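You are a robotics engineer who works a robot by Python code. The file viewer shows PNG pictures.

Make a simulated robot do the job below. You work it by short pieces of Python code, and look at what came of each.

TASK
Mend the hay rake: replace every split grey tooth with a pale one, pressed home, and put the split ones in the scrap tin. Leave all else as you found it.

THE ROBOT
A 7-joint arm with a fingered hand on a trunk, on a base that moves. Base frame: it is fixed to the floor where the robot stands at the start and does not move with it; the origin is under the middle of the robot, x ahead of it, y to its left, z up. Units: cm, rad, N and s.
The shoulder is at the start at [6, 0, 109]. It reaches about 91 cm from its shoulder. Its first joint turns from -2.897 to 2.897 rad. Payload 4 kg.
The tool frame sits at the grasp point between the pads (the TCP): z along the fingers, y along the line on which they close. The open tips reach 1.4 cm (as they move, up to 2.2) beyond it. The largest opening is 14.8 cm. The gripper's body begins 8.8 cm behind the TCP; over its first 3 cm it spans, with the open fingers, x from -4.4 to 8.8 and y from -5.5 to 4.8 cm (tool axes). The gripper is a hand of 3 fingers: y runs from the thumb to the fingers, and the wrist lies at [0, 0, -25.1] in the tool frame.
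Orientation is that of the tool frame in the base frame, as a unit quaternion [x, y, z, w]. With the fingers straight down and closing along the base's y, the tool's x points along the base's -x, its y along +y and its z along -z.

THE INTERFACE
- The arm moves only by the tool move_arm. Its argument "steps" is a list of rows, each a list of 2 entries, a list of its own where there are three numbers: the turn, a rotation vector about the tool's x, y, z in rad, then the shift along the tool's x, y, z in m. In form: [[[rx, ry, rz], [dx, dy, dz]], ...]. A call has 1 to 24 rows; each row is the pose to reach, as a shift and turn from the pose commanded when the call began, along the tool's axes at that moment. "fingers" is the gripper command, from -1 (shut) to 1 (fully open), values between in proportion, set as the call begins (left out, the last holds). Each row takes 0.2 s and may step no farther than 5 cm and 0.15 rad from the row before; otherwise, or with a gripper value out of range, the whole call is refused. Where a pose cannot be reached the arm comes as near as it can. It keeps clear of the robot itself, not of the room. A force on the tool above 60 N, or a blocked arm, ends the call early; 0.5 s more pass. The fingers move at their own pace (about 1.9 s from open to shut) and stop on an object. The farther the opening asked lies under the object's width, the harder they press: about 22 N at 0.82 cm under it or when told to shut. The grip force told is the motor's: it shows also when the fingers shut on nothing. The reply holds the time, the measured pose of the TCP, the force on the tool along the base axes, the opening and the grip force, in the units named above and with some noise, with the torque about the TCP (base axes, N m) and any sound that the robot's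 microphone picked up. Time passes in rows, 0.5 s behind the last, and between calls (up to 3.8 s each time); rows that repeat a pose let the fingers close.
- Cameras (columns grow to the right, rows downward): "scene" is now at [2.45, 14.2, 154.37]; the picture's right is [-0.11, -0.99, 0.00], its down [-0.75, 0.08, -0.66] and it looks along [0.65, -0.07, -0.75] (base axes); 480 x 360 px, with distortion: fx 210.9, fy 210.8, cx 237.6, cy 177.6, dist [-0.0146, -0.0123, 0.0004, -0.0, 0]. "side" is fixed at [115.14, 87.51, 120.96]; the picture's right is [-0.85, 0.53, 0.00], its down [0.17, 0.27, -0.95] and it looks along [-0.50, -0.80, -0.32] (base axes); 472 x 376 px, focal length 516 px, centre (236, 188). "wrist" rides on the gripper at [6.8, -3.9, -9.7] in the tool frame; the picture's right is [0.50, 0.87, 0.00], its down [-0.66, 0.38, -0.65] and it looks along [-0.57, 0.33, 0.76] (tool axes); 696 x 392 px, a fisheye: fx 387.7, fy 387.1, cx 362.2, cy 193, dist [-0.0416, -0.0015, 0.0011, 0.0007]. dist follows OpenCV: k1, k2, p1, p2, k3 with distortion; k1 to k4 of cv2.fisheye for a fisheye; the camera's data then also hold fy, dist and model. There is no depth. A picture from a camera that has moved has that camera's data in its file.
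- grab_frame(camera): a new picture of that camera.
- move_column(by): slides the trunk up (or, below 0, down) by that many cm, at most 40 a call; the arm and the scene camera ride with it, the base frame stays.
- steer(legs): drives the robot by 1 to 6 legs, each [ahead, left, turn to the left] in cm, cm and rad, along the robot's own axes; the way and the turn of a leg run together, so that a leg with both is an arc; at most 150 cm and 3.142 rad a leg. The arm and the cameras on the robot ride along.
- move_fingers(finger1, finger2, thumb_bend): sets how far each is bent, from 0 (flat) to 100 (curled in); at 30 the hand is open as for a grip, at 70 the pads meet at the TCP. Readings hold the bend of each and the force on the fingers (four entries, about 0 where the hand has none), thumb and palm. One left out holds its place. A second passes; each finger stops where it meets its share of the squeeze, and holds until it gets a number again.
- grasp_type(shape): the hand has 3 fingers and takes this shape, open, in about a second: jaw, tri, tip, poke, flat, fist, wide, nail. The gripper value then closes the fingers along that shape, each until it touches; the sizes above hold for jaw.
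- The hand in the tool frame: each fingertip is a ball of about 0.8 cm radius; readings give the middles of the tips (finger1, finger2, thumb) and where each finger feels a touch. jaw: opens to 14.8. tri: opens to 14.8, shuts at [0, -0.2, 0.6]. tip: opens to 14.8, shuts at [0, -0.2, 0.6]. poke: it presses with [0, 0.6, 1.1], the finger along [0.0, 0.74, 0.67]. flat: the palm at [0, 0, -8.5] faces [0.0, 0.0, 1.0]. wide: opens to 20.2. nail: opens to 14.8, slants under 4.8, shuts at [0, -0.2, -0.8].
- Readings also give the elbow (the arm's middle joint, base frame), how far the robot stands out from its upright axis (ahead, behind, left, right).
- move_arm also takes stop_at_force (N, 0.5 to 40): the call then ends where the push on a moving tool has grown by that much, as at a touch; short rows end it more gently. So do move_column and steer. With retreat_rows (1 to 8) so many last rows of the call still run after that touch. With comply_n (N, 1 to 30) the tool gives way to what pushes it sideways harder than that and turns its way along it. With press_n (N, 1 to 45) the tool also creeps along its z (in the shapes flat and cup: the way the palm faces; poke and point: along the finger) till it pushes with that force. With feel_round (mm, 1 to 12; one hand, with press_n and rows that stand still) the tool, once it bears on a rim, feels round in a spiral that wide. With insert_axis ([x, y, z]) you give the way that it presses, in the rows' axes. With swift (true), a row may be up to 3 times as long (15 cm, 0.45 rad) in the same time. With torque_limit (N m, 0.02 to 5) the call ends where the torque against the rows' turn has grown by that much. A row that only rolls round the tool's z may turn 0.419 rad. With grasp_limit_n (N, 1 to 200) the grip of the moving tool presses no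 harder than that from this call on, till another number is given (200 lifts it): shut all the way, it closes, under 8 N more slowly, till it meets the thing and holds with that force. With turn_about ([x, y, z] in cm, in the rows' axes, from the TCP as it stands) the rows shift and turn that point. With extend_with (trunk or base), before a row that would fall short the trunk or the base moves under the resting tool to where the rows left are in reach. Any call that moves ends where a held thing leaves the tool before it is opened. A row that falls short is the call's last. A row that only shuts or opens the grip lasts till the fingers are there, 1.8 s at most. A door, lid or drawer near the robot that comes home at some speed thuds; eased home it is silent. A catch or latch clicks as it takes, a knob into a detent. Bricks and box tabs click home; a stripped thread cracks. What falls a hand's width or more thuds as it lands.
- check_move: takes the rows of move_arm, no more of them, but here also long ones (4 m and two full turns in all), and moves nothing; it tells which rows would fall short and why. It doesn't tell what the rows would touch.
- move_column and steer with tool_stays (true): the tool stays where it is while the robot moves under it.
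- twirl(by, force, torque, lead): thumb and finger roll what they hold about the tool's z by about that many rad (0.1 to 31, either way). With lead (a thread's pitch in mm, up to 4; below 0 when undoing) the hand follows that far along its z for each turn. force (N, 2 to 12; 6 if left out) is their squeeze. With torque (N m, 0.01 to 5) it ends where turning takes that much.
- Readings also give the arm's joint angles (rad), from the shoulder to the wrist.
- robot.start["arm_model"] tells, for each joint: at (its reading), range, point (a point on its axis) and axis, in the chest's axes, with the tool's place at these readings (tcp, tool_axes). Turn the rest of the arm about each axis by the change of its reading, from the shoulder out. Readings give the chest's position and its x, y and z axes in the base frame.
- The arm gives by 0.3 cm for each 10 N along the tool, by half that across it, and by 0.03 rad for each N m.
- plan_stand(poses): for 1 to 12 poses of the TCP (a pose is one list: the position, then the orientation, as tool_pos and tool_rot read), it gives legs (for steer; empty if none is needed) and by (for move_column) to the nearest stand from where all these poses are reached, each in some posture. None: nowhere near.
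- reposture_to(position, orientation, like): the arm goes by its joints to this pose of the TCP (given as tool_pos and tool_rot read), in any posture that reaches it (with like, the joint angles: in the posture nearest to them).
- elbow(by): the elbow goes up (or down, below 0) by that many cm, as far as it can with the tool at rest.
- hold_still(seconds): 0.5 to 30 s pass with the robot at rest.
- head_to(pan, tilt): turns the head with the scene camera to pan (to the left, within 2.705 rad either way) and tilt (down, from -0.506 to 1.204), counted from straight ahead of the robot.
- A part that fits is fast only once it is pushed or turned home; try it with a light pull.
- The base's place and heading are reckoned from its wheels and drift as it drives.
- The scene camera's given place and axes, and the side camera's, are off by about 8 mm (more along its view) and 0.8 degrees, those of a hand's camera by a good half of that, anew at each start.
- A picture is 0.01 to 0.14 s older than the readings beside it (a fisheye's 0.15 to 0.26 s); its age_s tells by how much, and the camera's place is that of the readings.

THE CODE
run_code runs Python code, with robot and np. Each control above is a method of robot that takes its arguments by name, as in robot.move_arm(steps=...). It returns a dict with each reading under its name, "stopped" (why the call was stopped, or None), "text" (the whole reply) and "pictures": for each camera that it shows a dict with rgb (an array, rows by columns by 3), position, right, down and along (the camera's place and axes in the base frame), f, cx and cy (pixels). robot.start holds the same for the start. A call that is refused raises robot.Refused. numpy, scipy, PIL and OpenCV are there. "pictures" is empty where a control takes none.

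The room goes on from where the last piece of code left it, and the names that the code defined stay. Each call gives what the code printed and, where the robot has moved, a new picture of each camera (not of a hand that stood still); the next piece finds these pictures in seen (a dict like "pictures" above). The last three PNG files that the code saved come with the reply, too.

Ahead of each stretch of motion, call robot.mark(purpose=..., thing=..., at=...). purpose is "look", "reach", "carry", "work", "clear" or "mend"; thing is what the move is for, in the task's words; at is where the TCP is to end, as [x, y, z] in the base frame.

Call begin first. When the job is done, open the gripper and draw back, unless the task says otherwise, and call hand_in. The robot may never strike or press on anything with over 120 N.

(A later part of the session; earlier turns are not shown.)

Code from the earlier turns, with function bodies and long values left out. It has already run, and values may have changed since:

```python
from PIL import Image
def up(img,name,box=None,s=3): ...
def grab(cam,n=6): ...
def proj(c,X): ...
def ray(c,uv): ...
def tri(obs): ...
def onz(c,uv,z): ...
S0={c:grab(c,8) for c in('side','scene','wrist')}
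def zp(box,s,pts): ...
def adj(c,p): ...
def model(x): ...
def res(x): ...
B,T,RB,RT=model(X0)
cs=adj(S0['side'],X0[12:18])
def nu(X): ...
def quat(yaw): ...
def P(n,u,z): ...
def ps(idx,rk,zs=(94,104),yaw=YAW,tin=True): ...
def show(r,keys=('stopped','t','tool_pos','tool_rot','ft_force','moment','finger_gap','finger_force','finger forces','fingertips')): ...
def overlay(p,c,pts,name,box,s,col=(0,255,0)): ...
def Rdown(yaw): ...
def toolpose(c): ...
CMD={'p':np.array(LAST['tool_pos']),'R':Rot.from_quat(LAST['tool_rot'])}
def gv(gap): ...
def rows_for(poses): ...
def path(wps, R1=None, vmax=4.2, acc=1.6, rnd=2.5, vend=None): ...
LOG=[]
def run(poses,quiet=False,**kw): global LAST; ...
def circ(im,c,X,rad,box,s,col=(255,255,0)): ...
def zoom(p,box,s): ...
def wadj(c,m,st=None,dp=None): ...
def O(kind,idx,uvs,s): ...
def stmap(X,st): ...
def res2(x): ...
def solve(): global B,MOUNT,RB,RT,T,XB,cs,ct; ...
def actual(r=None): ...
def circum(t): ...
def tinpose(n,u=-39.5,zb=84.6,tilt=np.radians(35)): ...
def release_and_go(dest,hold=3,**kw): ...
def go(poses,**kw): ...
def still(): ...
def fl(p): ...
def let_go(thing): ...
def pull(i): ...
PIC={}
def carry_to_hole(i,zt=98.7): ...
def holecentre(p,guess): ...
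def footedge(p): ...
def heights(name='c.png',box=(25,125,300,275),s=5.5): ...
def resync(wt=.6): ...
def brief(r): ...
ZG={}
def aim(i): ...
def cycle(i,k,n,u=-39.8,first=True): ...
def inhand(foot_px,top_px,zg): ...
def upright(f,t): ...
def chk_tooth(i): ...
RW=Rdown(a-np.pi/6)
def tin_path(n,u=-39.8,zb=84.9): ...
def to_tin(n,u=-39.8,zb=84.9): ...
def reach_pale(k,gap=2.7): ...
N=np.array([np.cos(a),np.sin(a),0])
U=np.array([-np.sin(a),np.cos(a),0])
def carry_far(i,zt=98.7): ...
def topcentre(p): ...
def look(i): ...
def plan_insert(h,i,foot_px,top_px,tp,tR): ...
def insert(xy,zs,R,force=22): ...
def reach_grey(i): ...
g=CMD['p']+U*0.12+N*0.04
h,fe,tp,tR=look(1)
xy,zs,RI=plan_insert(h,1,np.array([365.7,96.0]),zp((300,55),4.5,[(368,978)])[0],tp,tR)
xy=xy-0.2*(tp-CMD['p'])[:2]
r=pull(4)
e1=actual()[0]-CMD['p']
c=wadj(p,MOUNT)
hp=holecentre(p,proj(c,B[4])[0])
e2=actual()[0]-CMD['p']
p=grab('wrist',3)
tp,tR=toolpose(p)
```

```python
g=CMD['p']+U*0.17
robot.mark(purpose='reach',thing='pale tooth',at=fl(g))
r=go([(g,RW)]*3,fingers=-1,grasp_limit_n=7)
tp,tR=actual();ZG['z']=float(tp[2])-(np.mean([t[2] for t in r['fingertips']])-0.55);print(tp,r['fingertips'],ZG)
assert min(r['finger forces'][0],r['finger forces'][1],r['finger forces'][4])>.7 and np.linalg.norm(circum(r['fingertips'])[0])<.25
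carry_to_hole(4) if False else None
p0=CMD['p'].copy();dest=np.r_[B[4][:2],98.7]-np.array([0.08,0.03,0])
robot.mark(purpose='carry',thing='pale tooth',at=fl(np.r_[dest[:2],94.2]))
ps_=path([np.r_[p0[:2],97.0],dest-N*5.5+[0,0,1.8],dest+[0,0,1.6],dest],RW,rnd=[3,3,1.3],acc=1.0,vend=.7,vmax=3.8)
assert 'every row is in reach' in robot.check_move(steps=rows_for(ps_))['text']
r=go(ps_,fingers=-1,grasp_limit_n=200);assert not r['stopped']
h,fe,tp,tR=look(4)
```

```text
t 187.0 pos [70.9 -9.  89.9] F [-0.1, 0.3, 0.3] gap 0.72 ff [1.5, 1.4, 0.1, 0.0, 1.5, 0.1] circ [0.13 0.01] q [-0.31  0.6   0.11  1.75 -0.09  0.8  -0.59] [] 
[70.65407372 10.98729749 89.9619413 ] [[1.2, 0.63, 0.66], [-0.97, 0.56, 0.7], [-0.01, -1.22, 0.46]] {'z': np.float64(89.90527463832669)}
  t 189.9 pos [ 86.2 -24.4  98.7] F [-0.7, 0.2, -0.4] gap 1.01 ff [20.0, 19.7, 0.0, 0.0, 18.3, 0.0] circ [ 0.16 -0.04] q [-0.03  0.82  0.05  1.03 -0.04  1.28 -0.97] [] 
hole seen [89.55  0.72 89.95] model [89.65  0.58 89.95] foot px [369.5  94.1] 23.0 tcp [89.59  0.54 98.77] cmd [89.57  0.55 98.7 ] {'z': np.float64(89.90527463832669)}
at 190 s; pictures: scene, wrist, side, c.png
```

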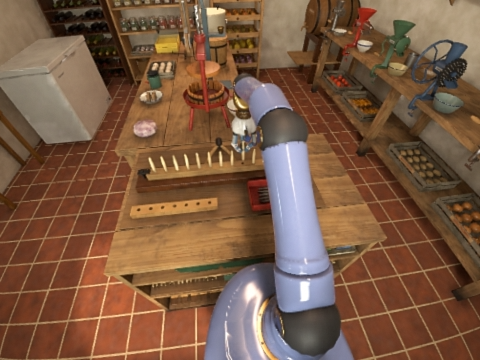

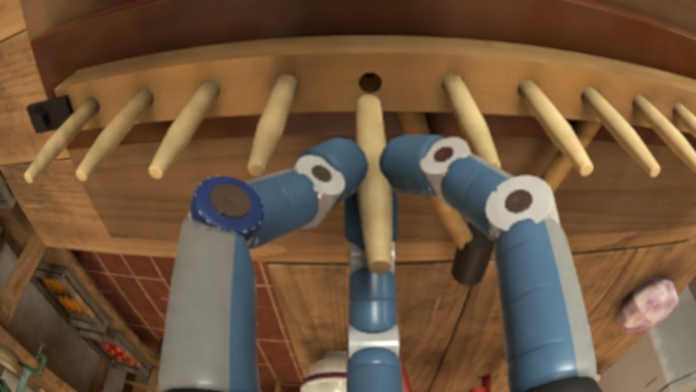

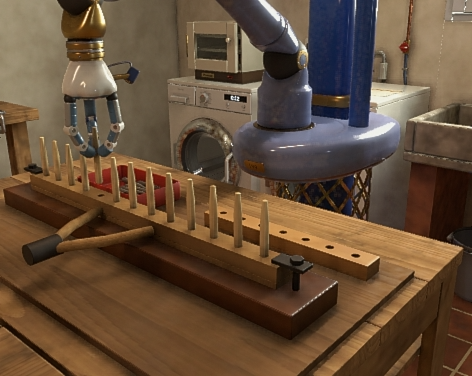

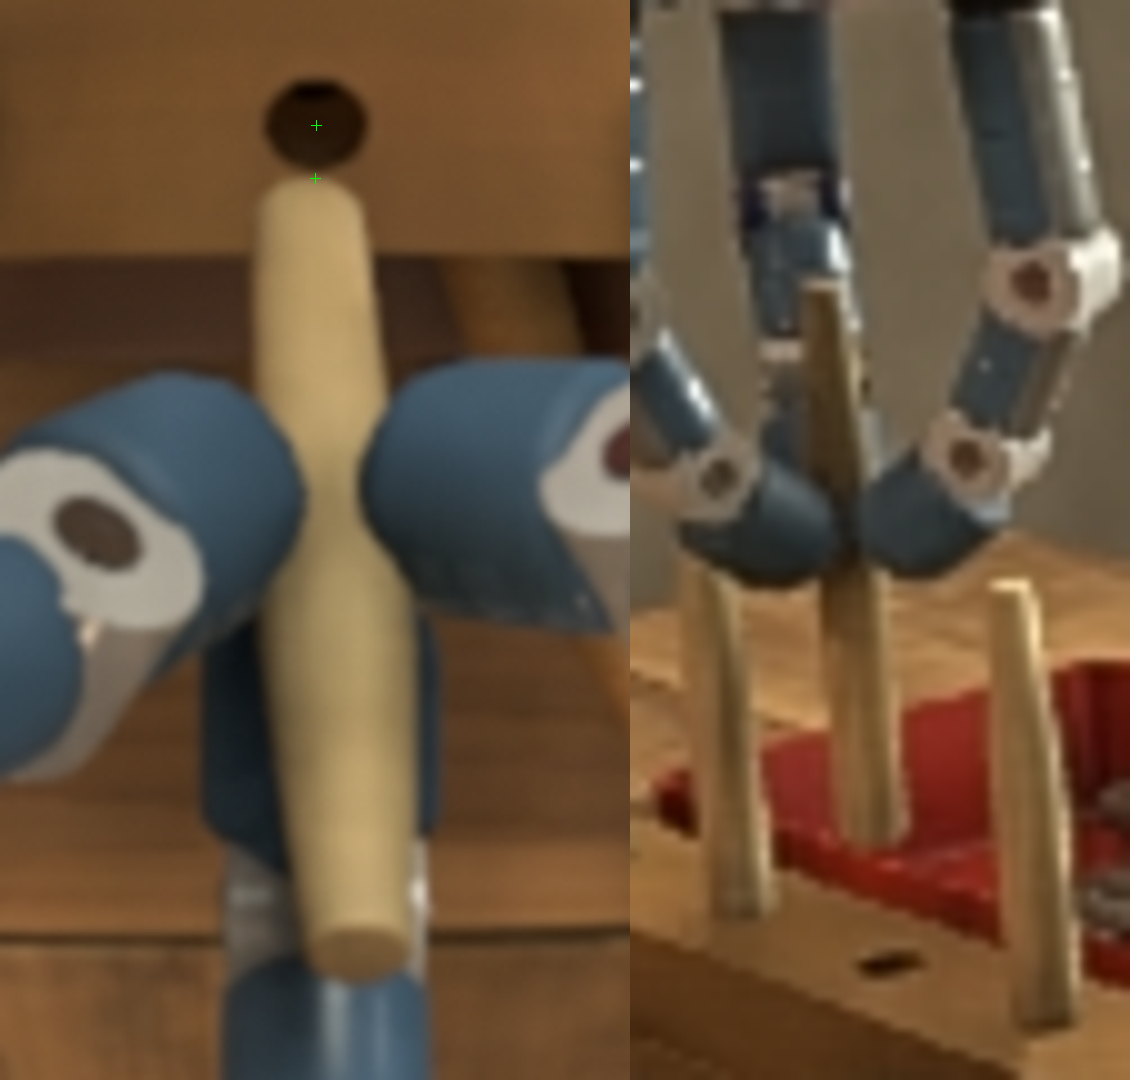

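```python
xy,zs,RI=plan_insert(h,4,np.array([369.3,94.1]),zp((300,55),4.5,[(360,953)])[0],tp,tR)
assert np.linalg.norm(xy-CMD['p'][:2])<.6
r=insert(xy,zs,RI)
heights();
```

```text
foot in hand [0.08 0.1  6.51] top [ 0.1   0.22 -3.37] tilt 0.7 foot-hole now [-0.04 -0.02  2.31] xy [89.62  0.48] cmd [89.57  0.55 98.7 ]
  t 192.1 pos [ 86.1 -24.5  94.5] F [-1.1, 1.2, 0.9] gap 0.99 ff [20.5, 18.7, 0.1, 0.1, 18.1, 0.1] circ [ 0.1 -0. ] q [-0.02  0.86  0.06  1.1  -0.04  1.18 -0.98] [] 
  t 194.4 pos [ 86.4 -24.4  94.1] F [-2.5, 0.1, 4.8] gap 1.07 ff [23.0, 21.3, 0.0, 0.1, 21.7, 0.0] circ [ 0.14 -0.05] q [-0.02  0.86  0.06  1.11 -0.04  1.16 -0.98] ['heard: snap'] stopped in row 9: the force on the tool changed by as much a
  seated at [89.62  0.57 94.22]
at 194 s; pictures: scene, wrist, side, c.png
```

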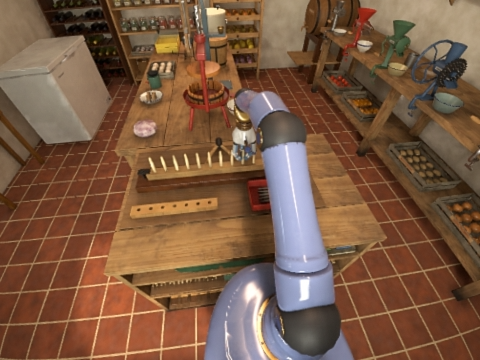

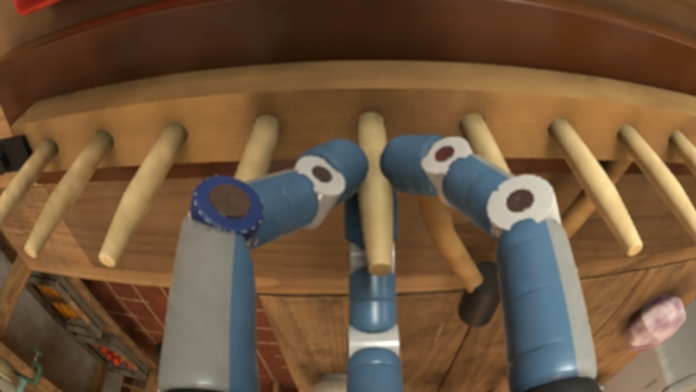

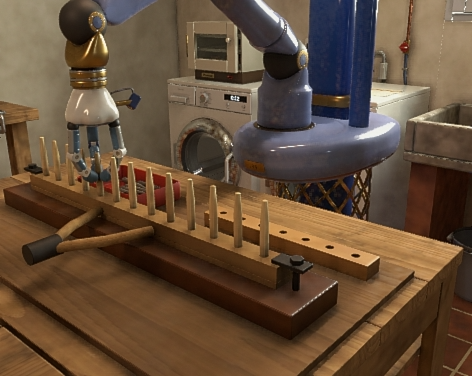

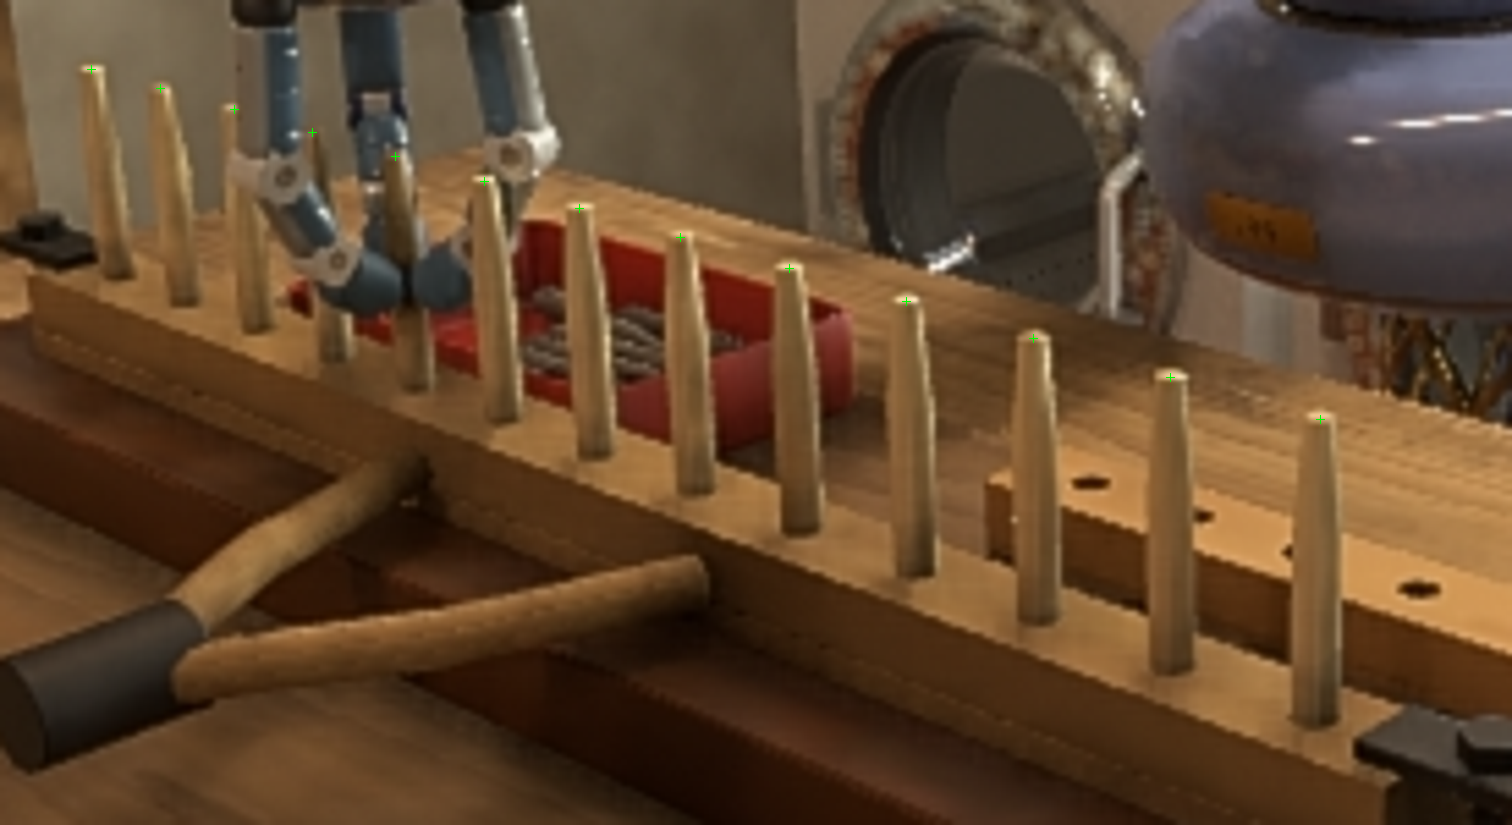

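```python
let_go('pale tooth in the rake')
p0=CMD['p'].copy();end=P(62,-33,107)
robot.mark(purpose='clear',thing='hay rake',at=fl(end))
r=go(path([np.r_[p0[:2],103.5],end],RW,rnd=3.5,acc=1.4,vend=.9),fingers=1)
F={c:grab(c,6) for c in('side','wrist','scene')}
overlay(F['side'],cs,T,'a.png',(0,120,400,350),3.9)
up(F['wrist']['rgb'],'b.png',None,2.2)
Image.fromarray(np.abs(F['side']['rgb'].astype(int)-S0['side']['rgb'].astype(int)).clip(0,127).astype(np.uint8)*2).resize((1180,940)).save('c.png')
```

```text
t 196.2 pos [ 86.4 -24.4  94. ] F [-0.4, -0.2, 0.4] gap 3.57 ff [0.0, 0.0, 0.1, 0.0, 0.0, 0.1] circ [0.07 0.  ] q [-0.02  0.86  0.06  1.12 -0.04  1.16 -0.98] [] 
  t 199.1 pos [ 61.8 -33.2 106.9] F [0.1, 0.3, -0.3] gap 14.77 ff [0.0, 0.0, 0.0, 0.1, 0.0, 0.0] circ [-0.05 -0.01] q [ 0.18  0.02  0.02  1.99  0.    1.12 -1.21] []
at 199 s; pictures: scene, wrist, side, a.png, b.png, c.png
```

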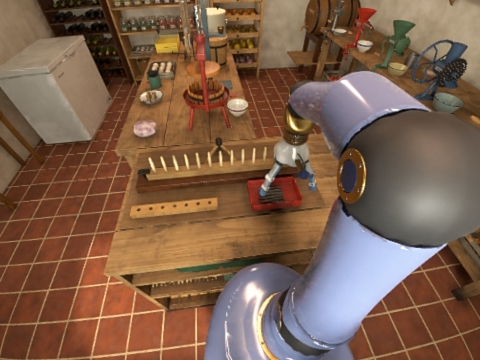

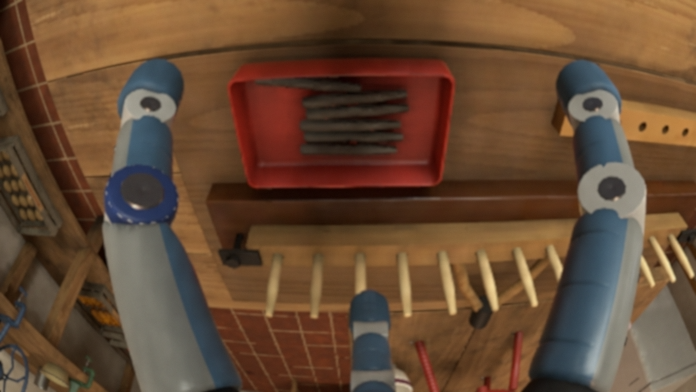

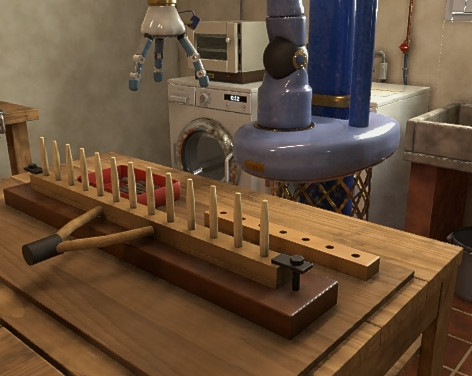

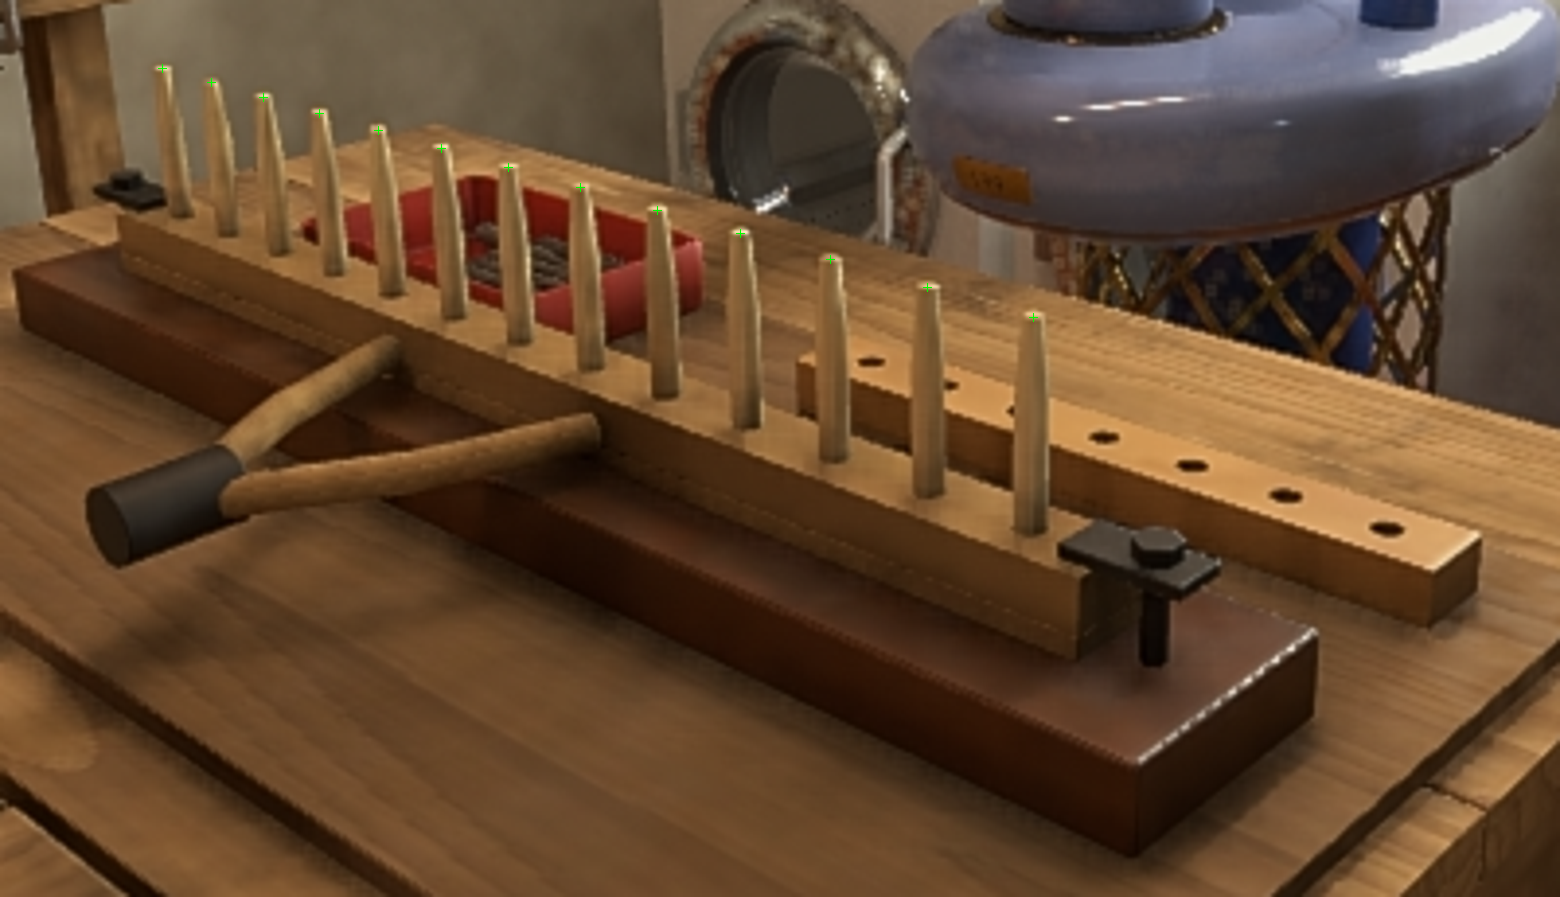

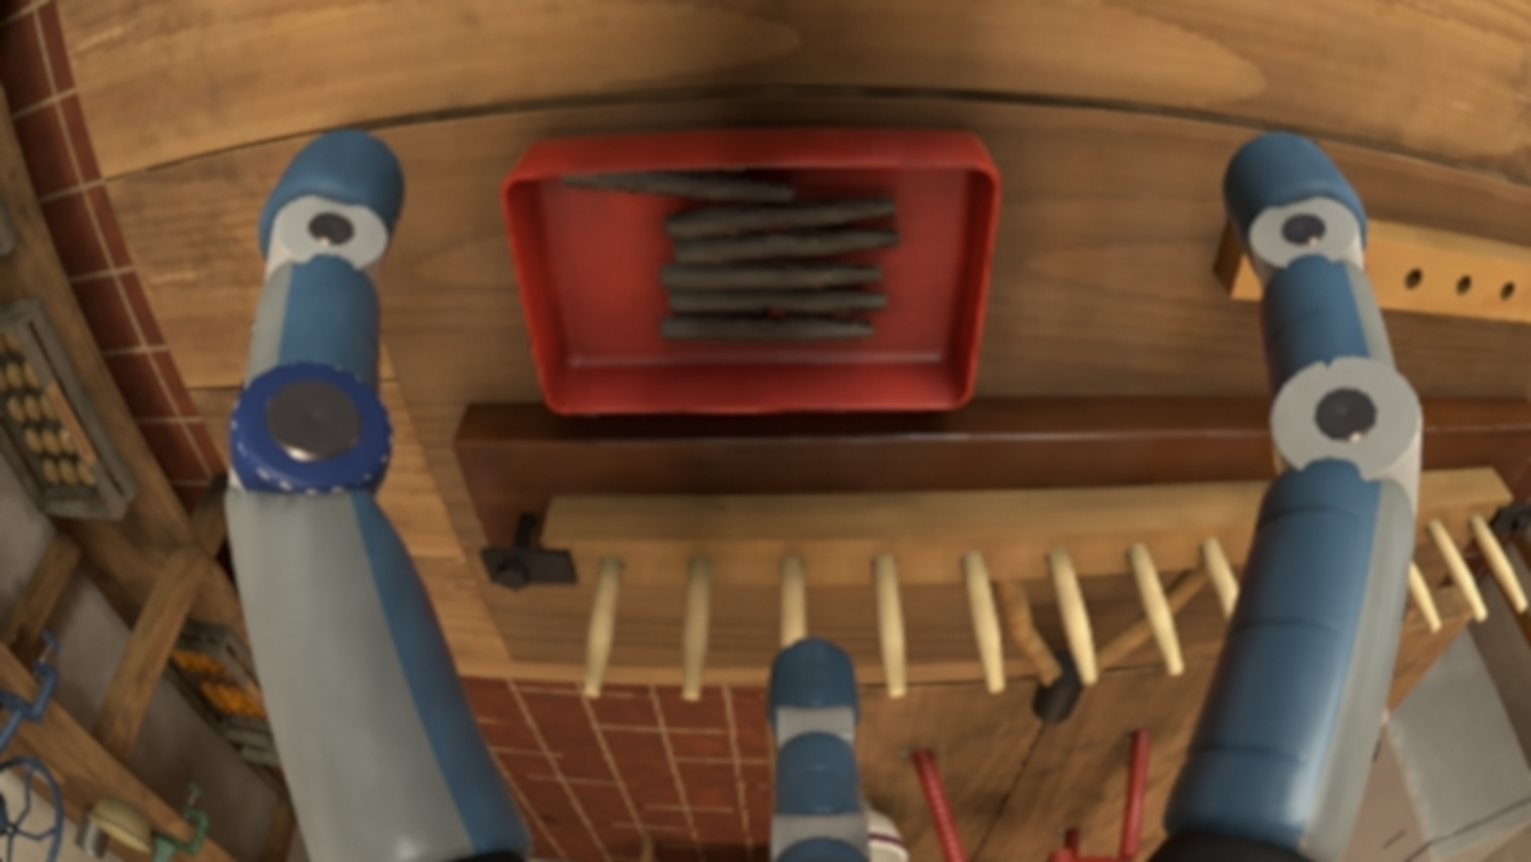

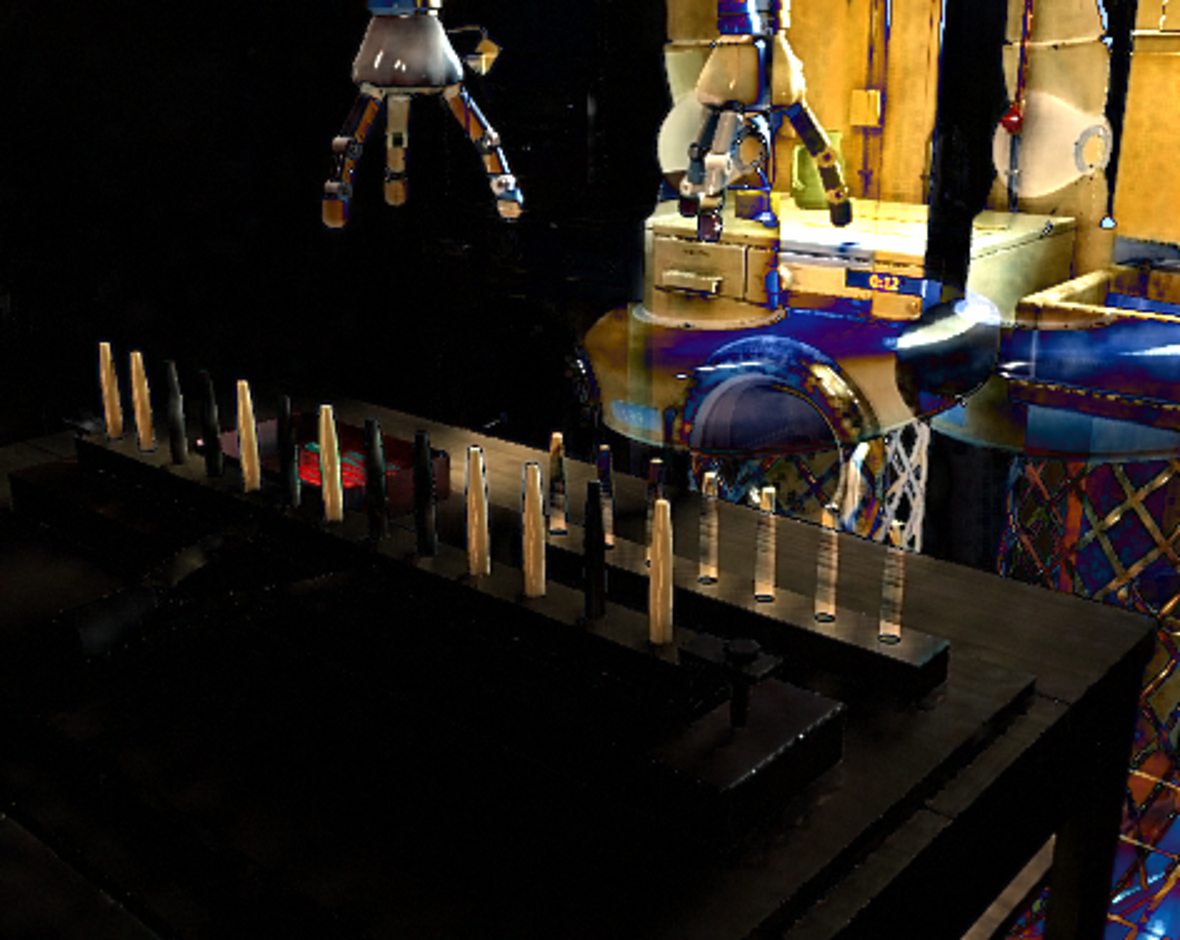

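```python
def br(im,g=1.5): return np.clip(im.astype(float)*g,0,255).astype(np.uint8)
Image.fromarray(br(zoom(F['side'],(95,158,190,210),14))).save('a.png')
Image.fromarray(br(zoom(F['wrist'],(220,50,470,200),5.5))).save('b.png')
Image.fromarray(br(zoom(PIC['pre0'],(0,40,160,260),4.5),1.3)).save('c.png')
print([l for t in LOG for l in t.split('\n') if l.startswith('heard')])
```

```text
['heard: pop', 'heard: snap', 'heard: pop', 'heard: snap', 'heard: pop', 'heard: snap', 'heard: pop', 'heard: snap', 'heard: pop', 'heard: snap', 'heard: pop', 'heard: snap', 'heard: pop', 'heard: snap']
at 199 s; pictures: a.png, b.png, c.png
```

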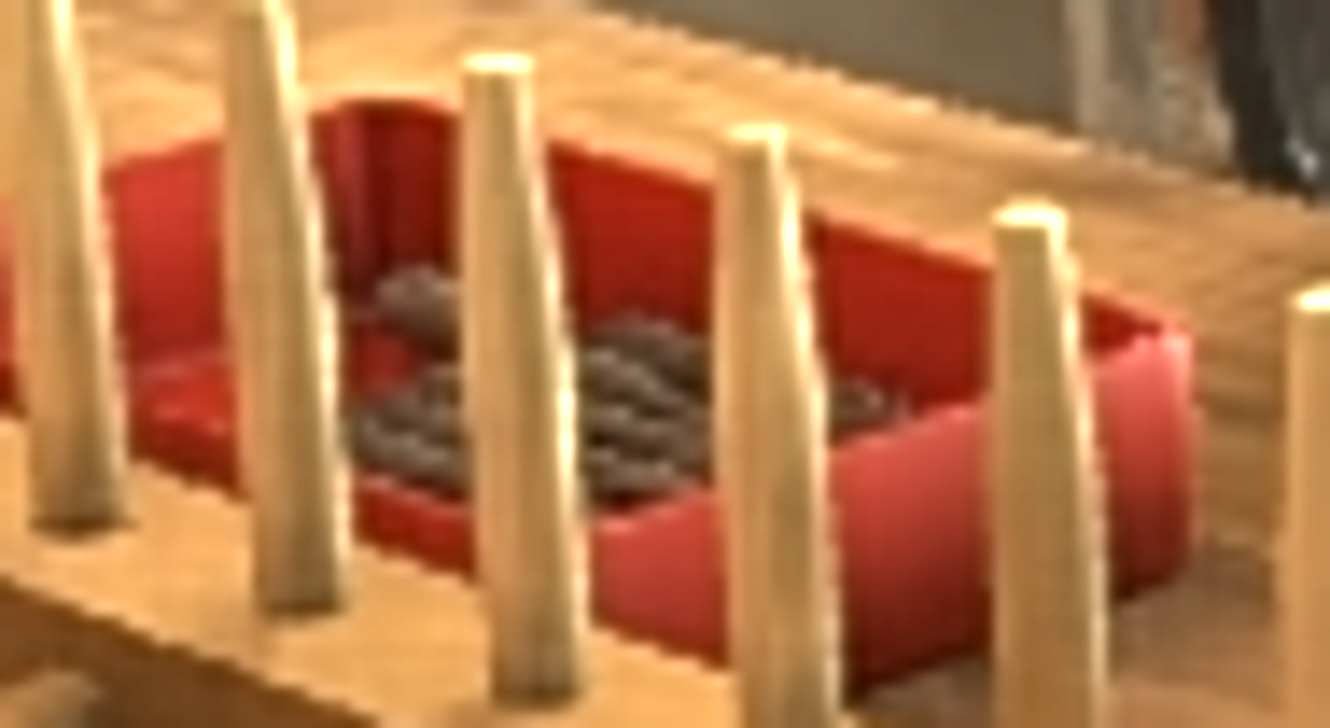

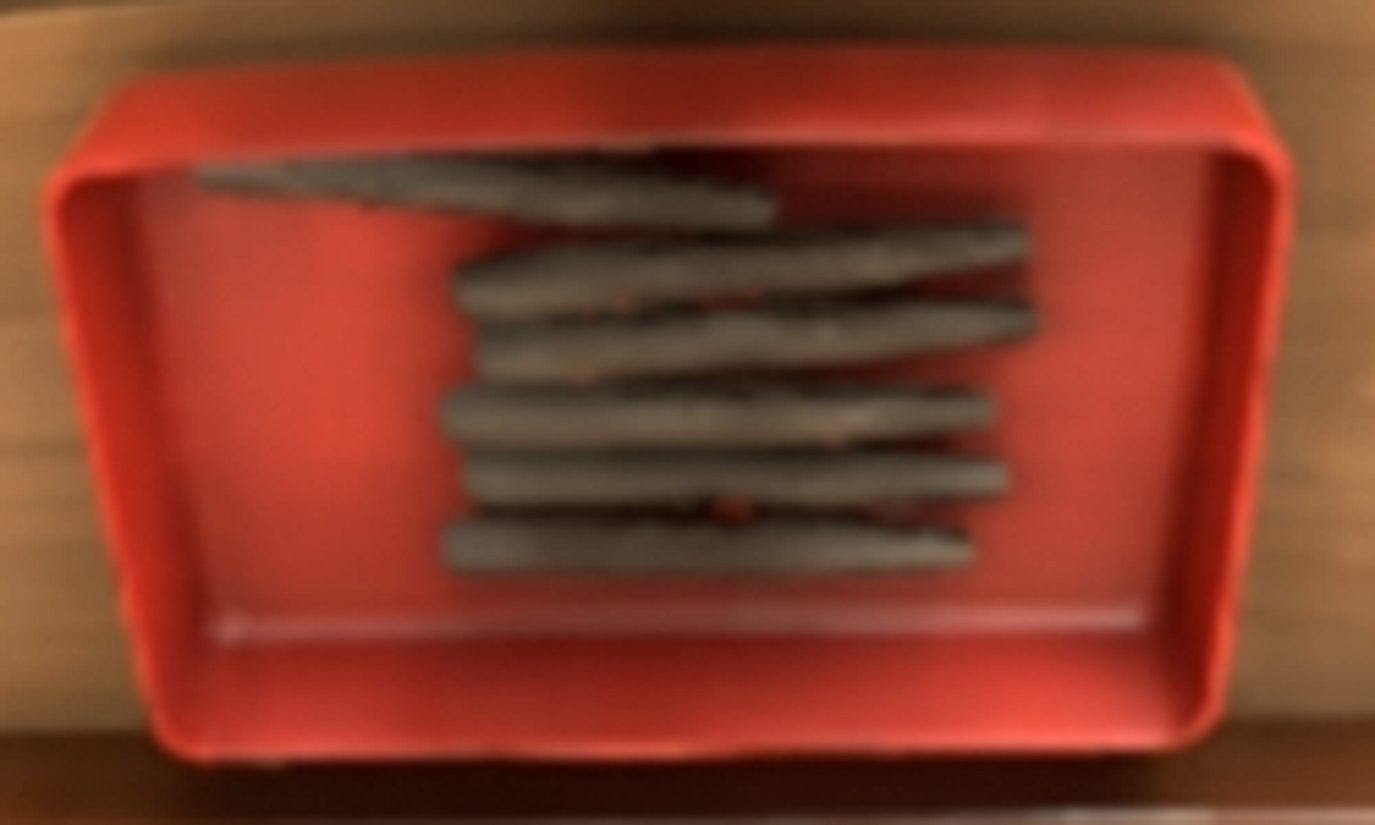

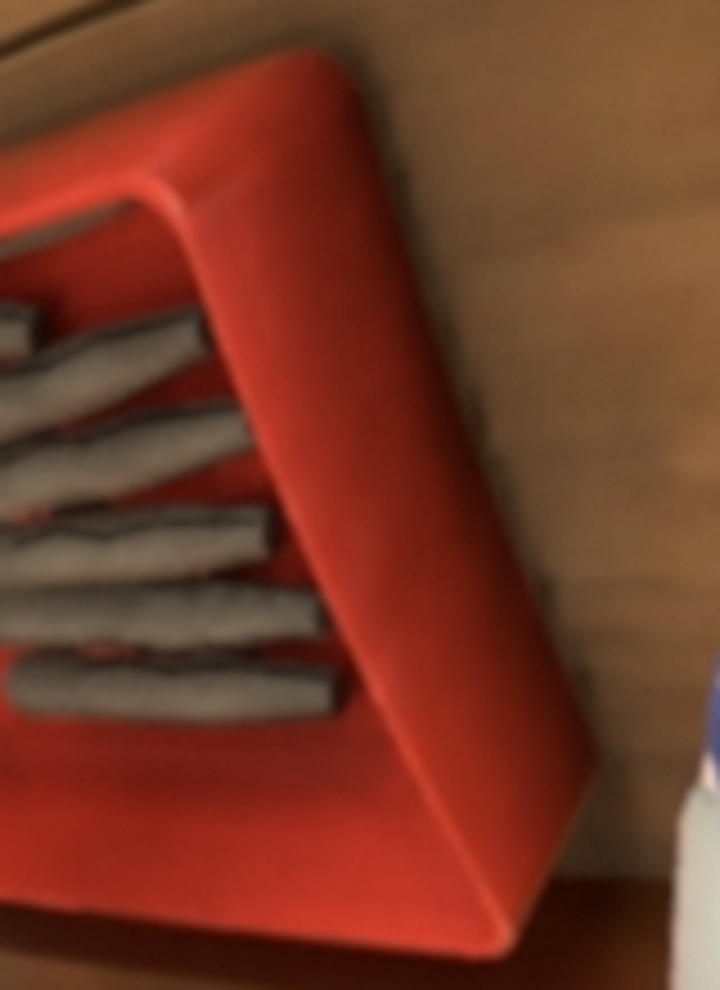

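Request:
hand_in()

```text
Handed in.
```

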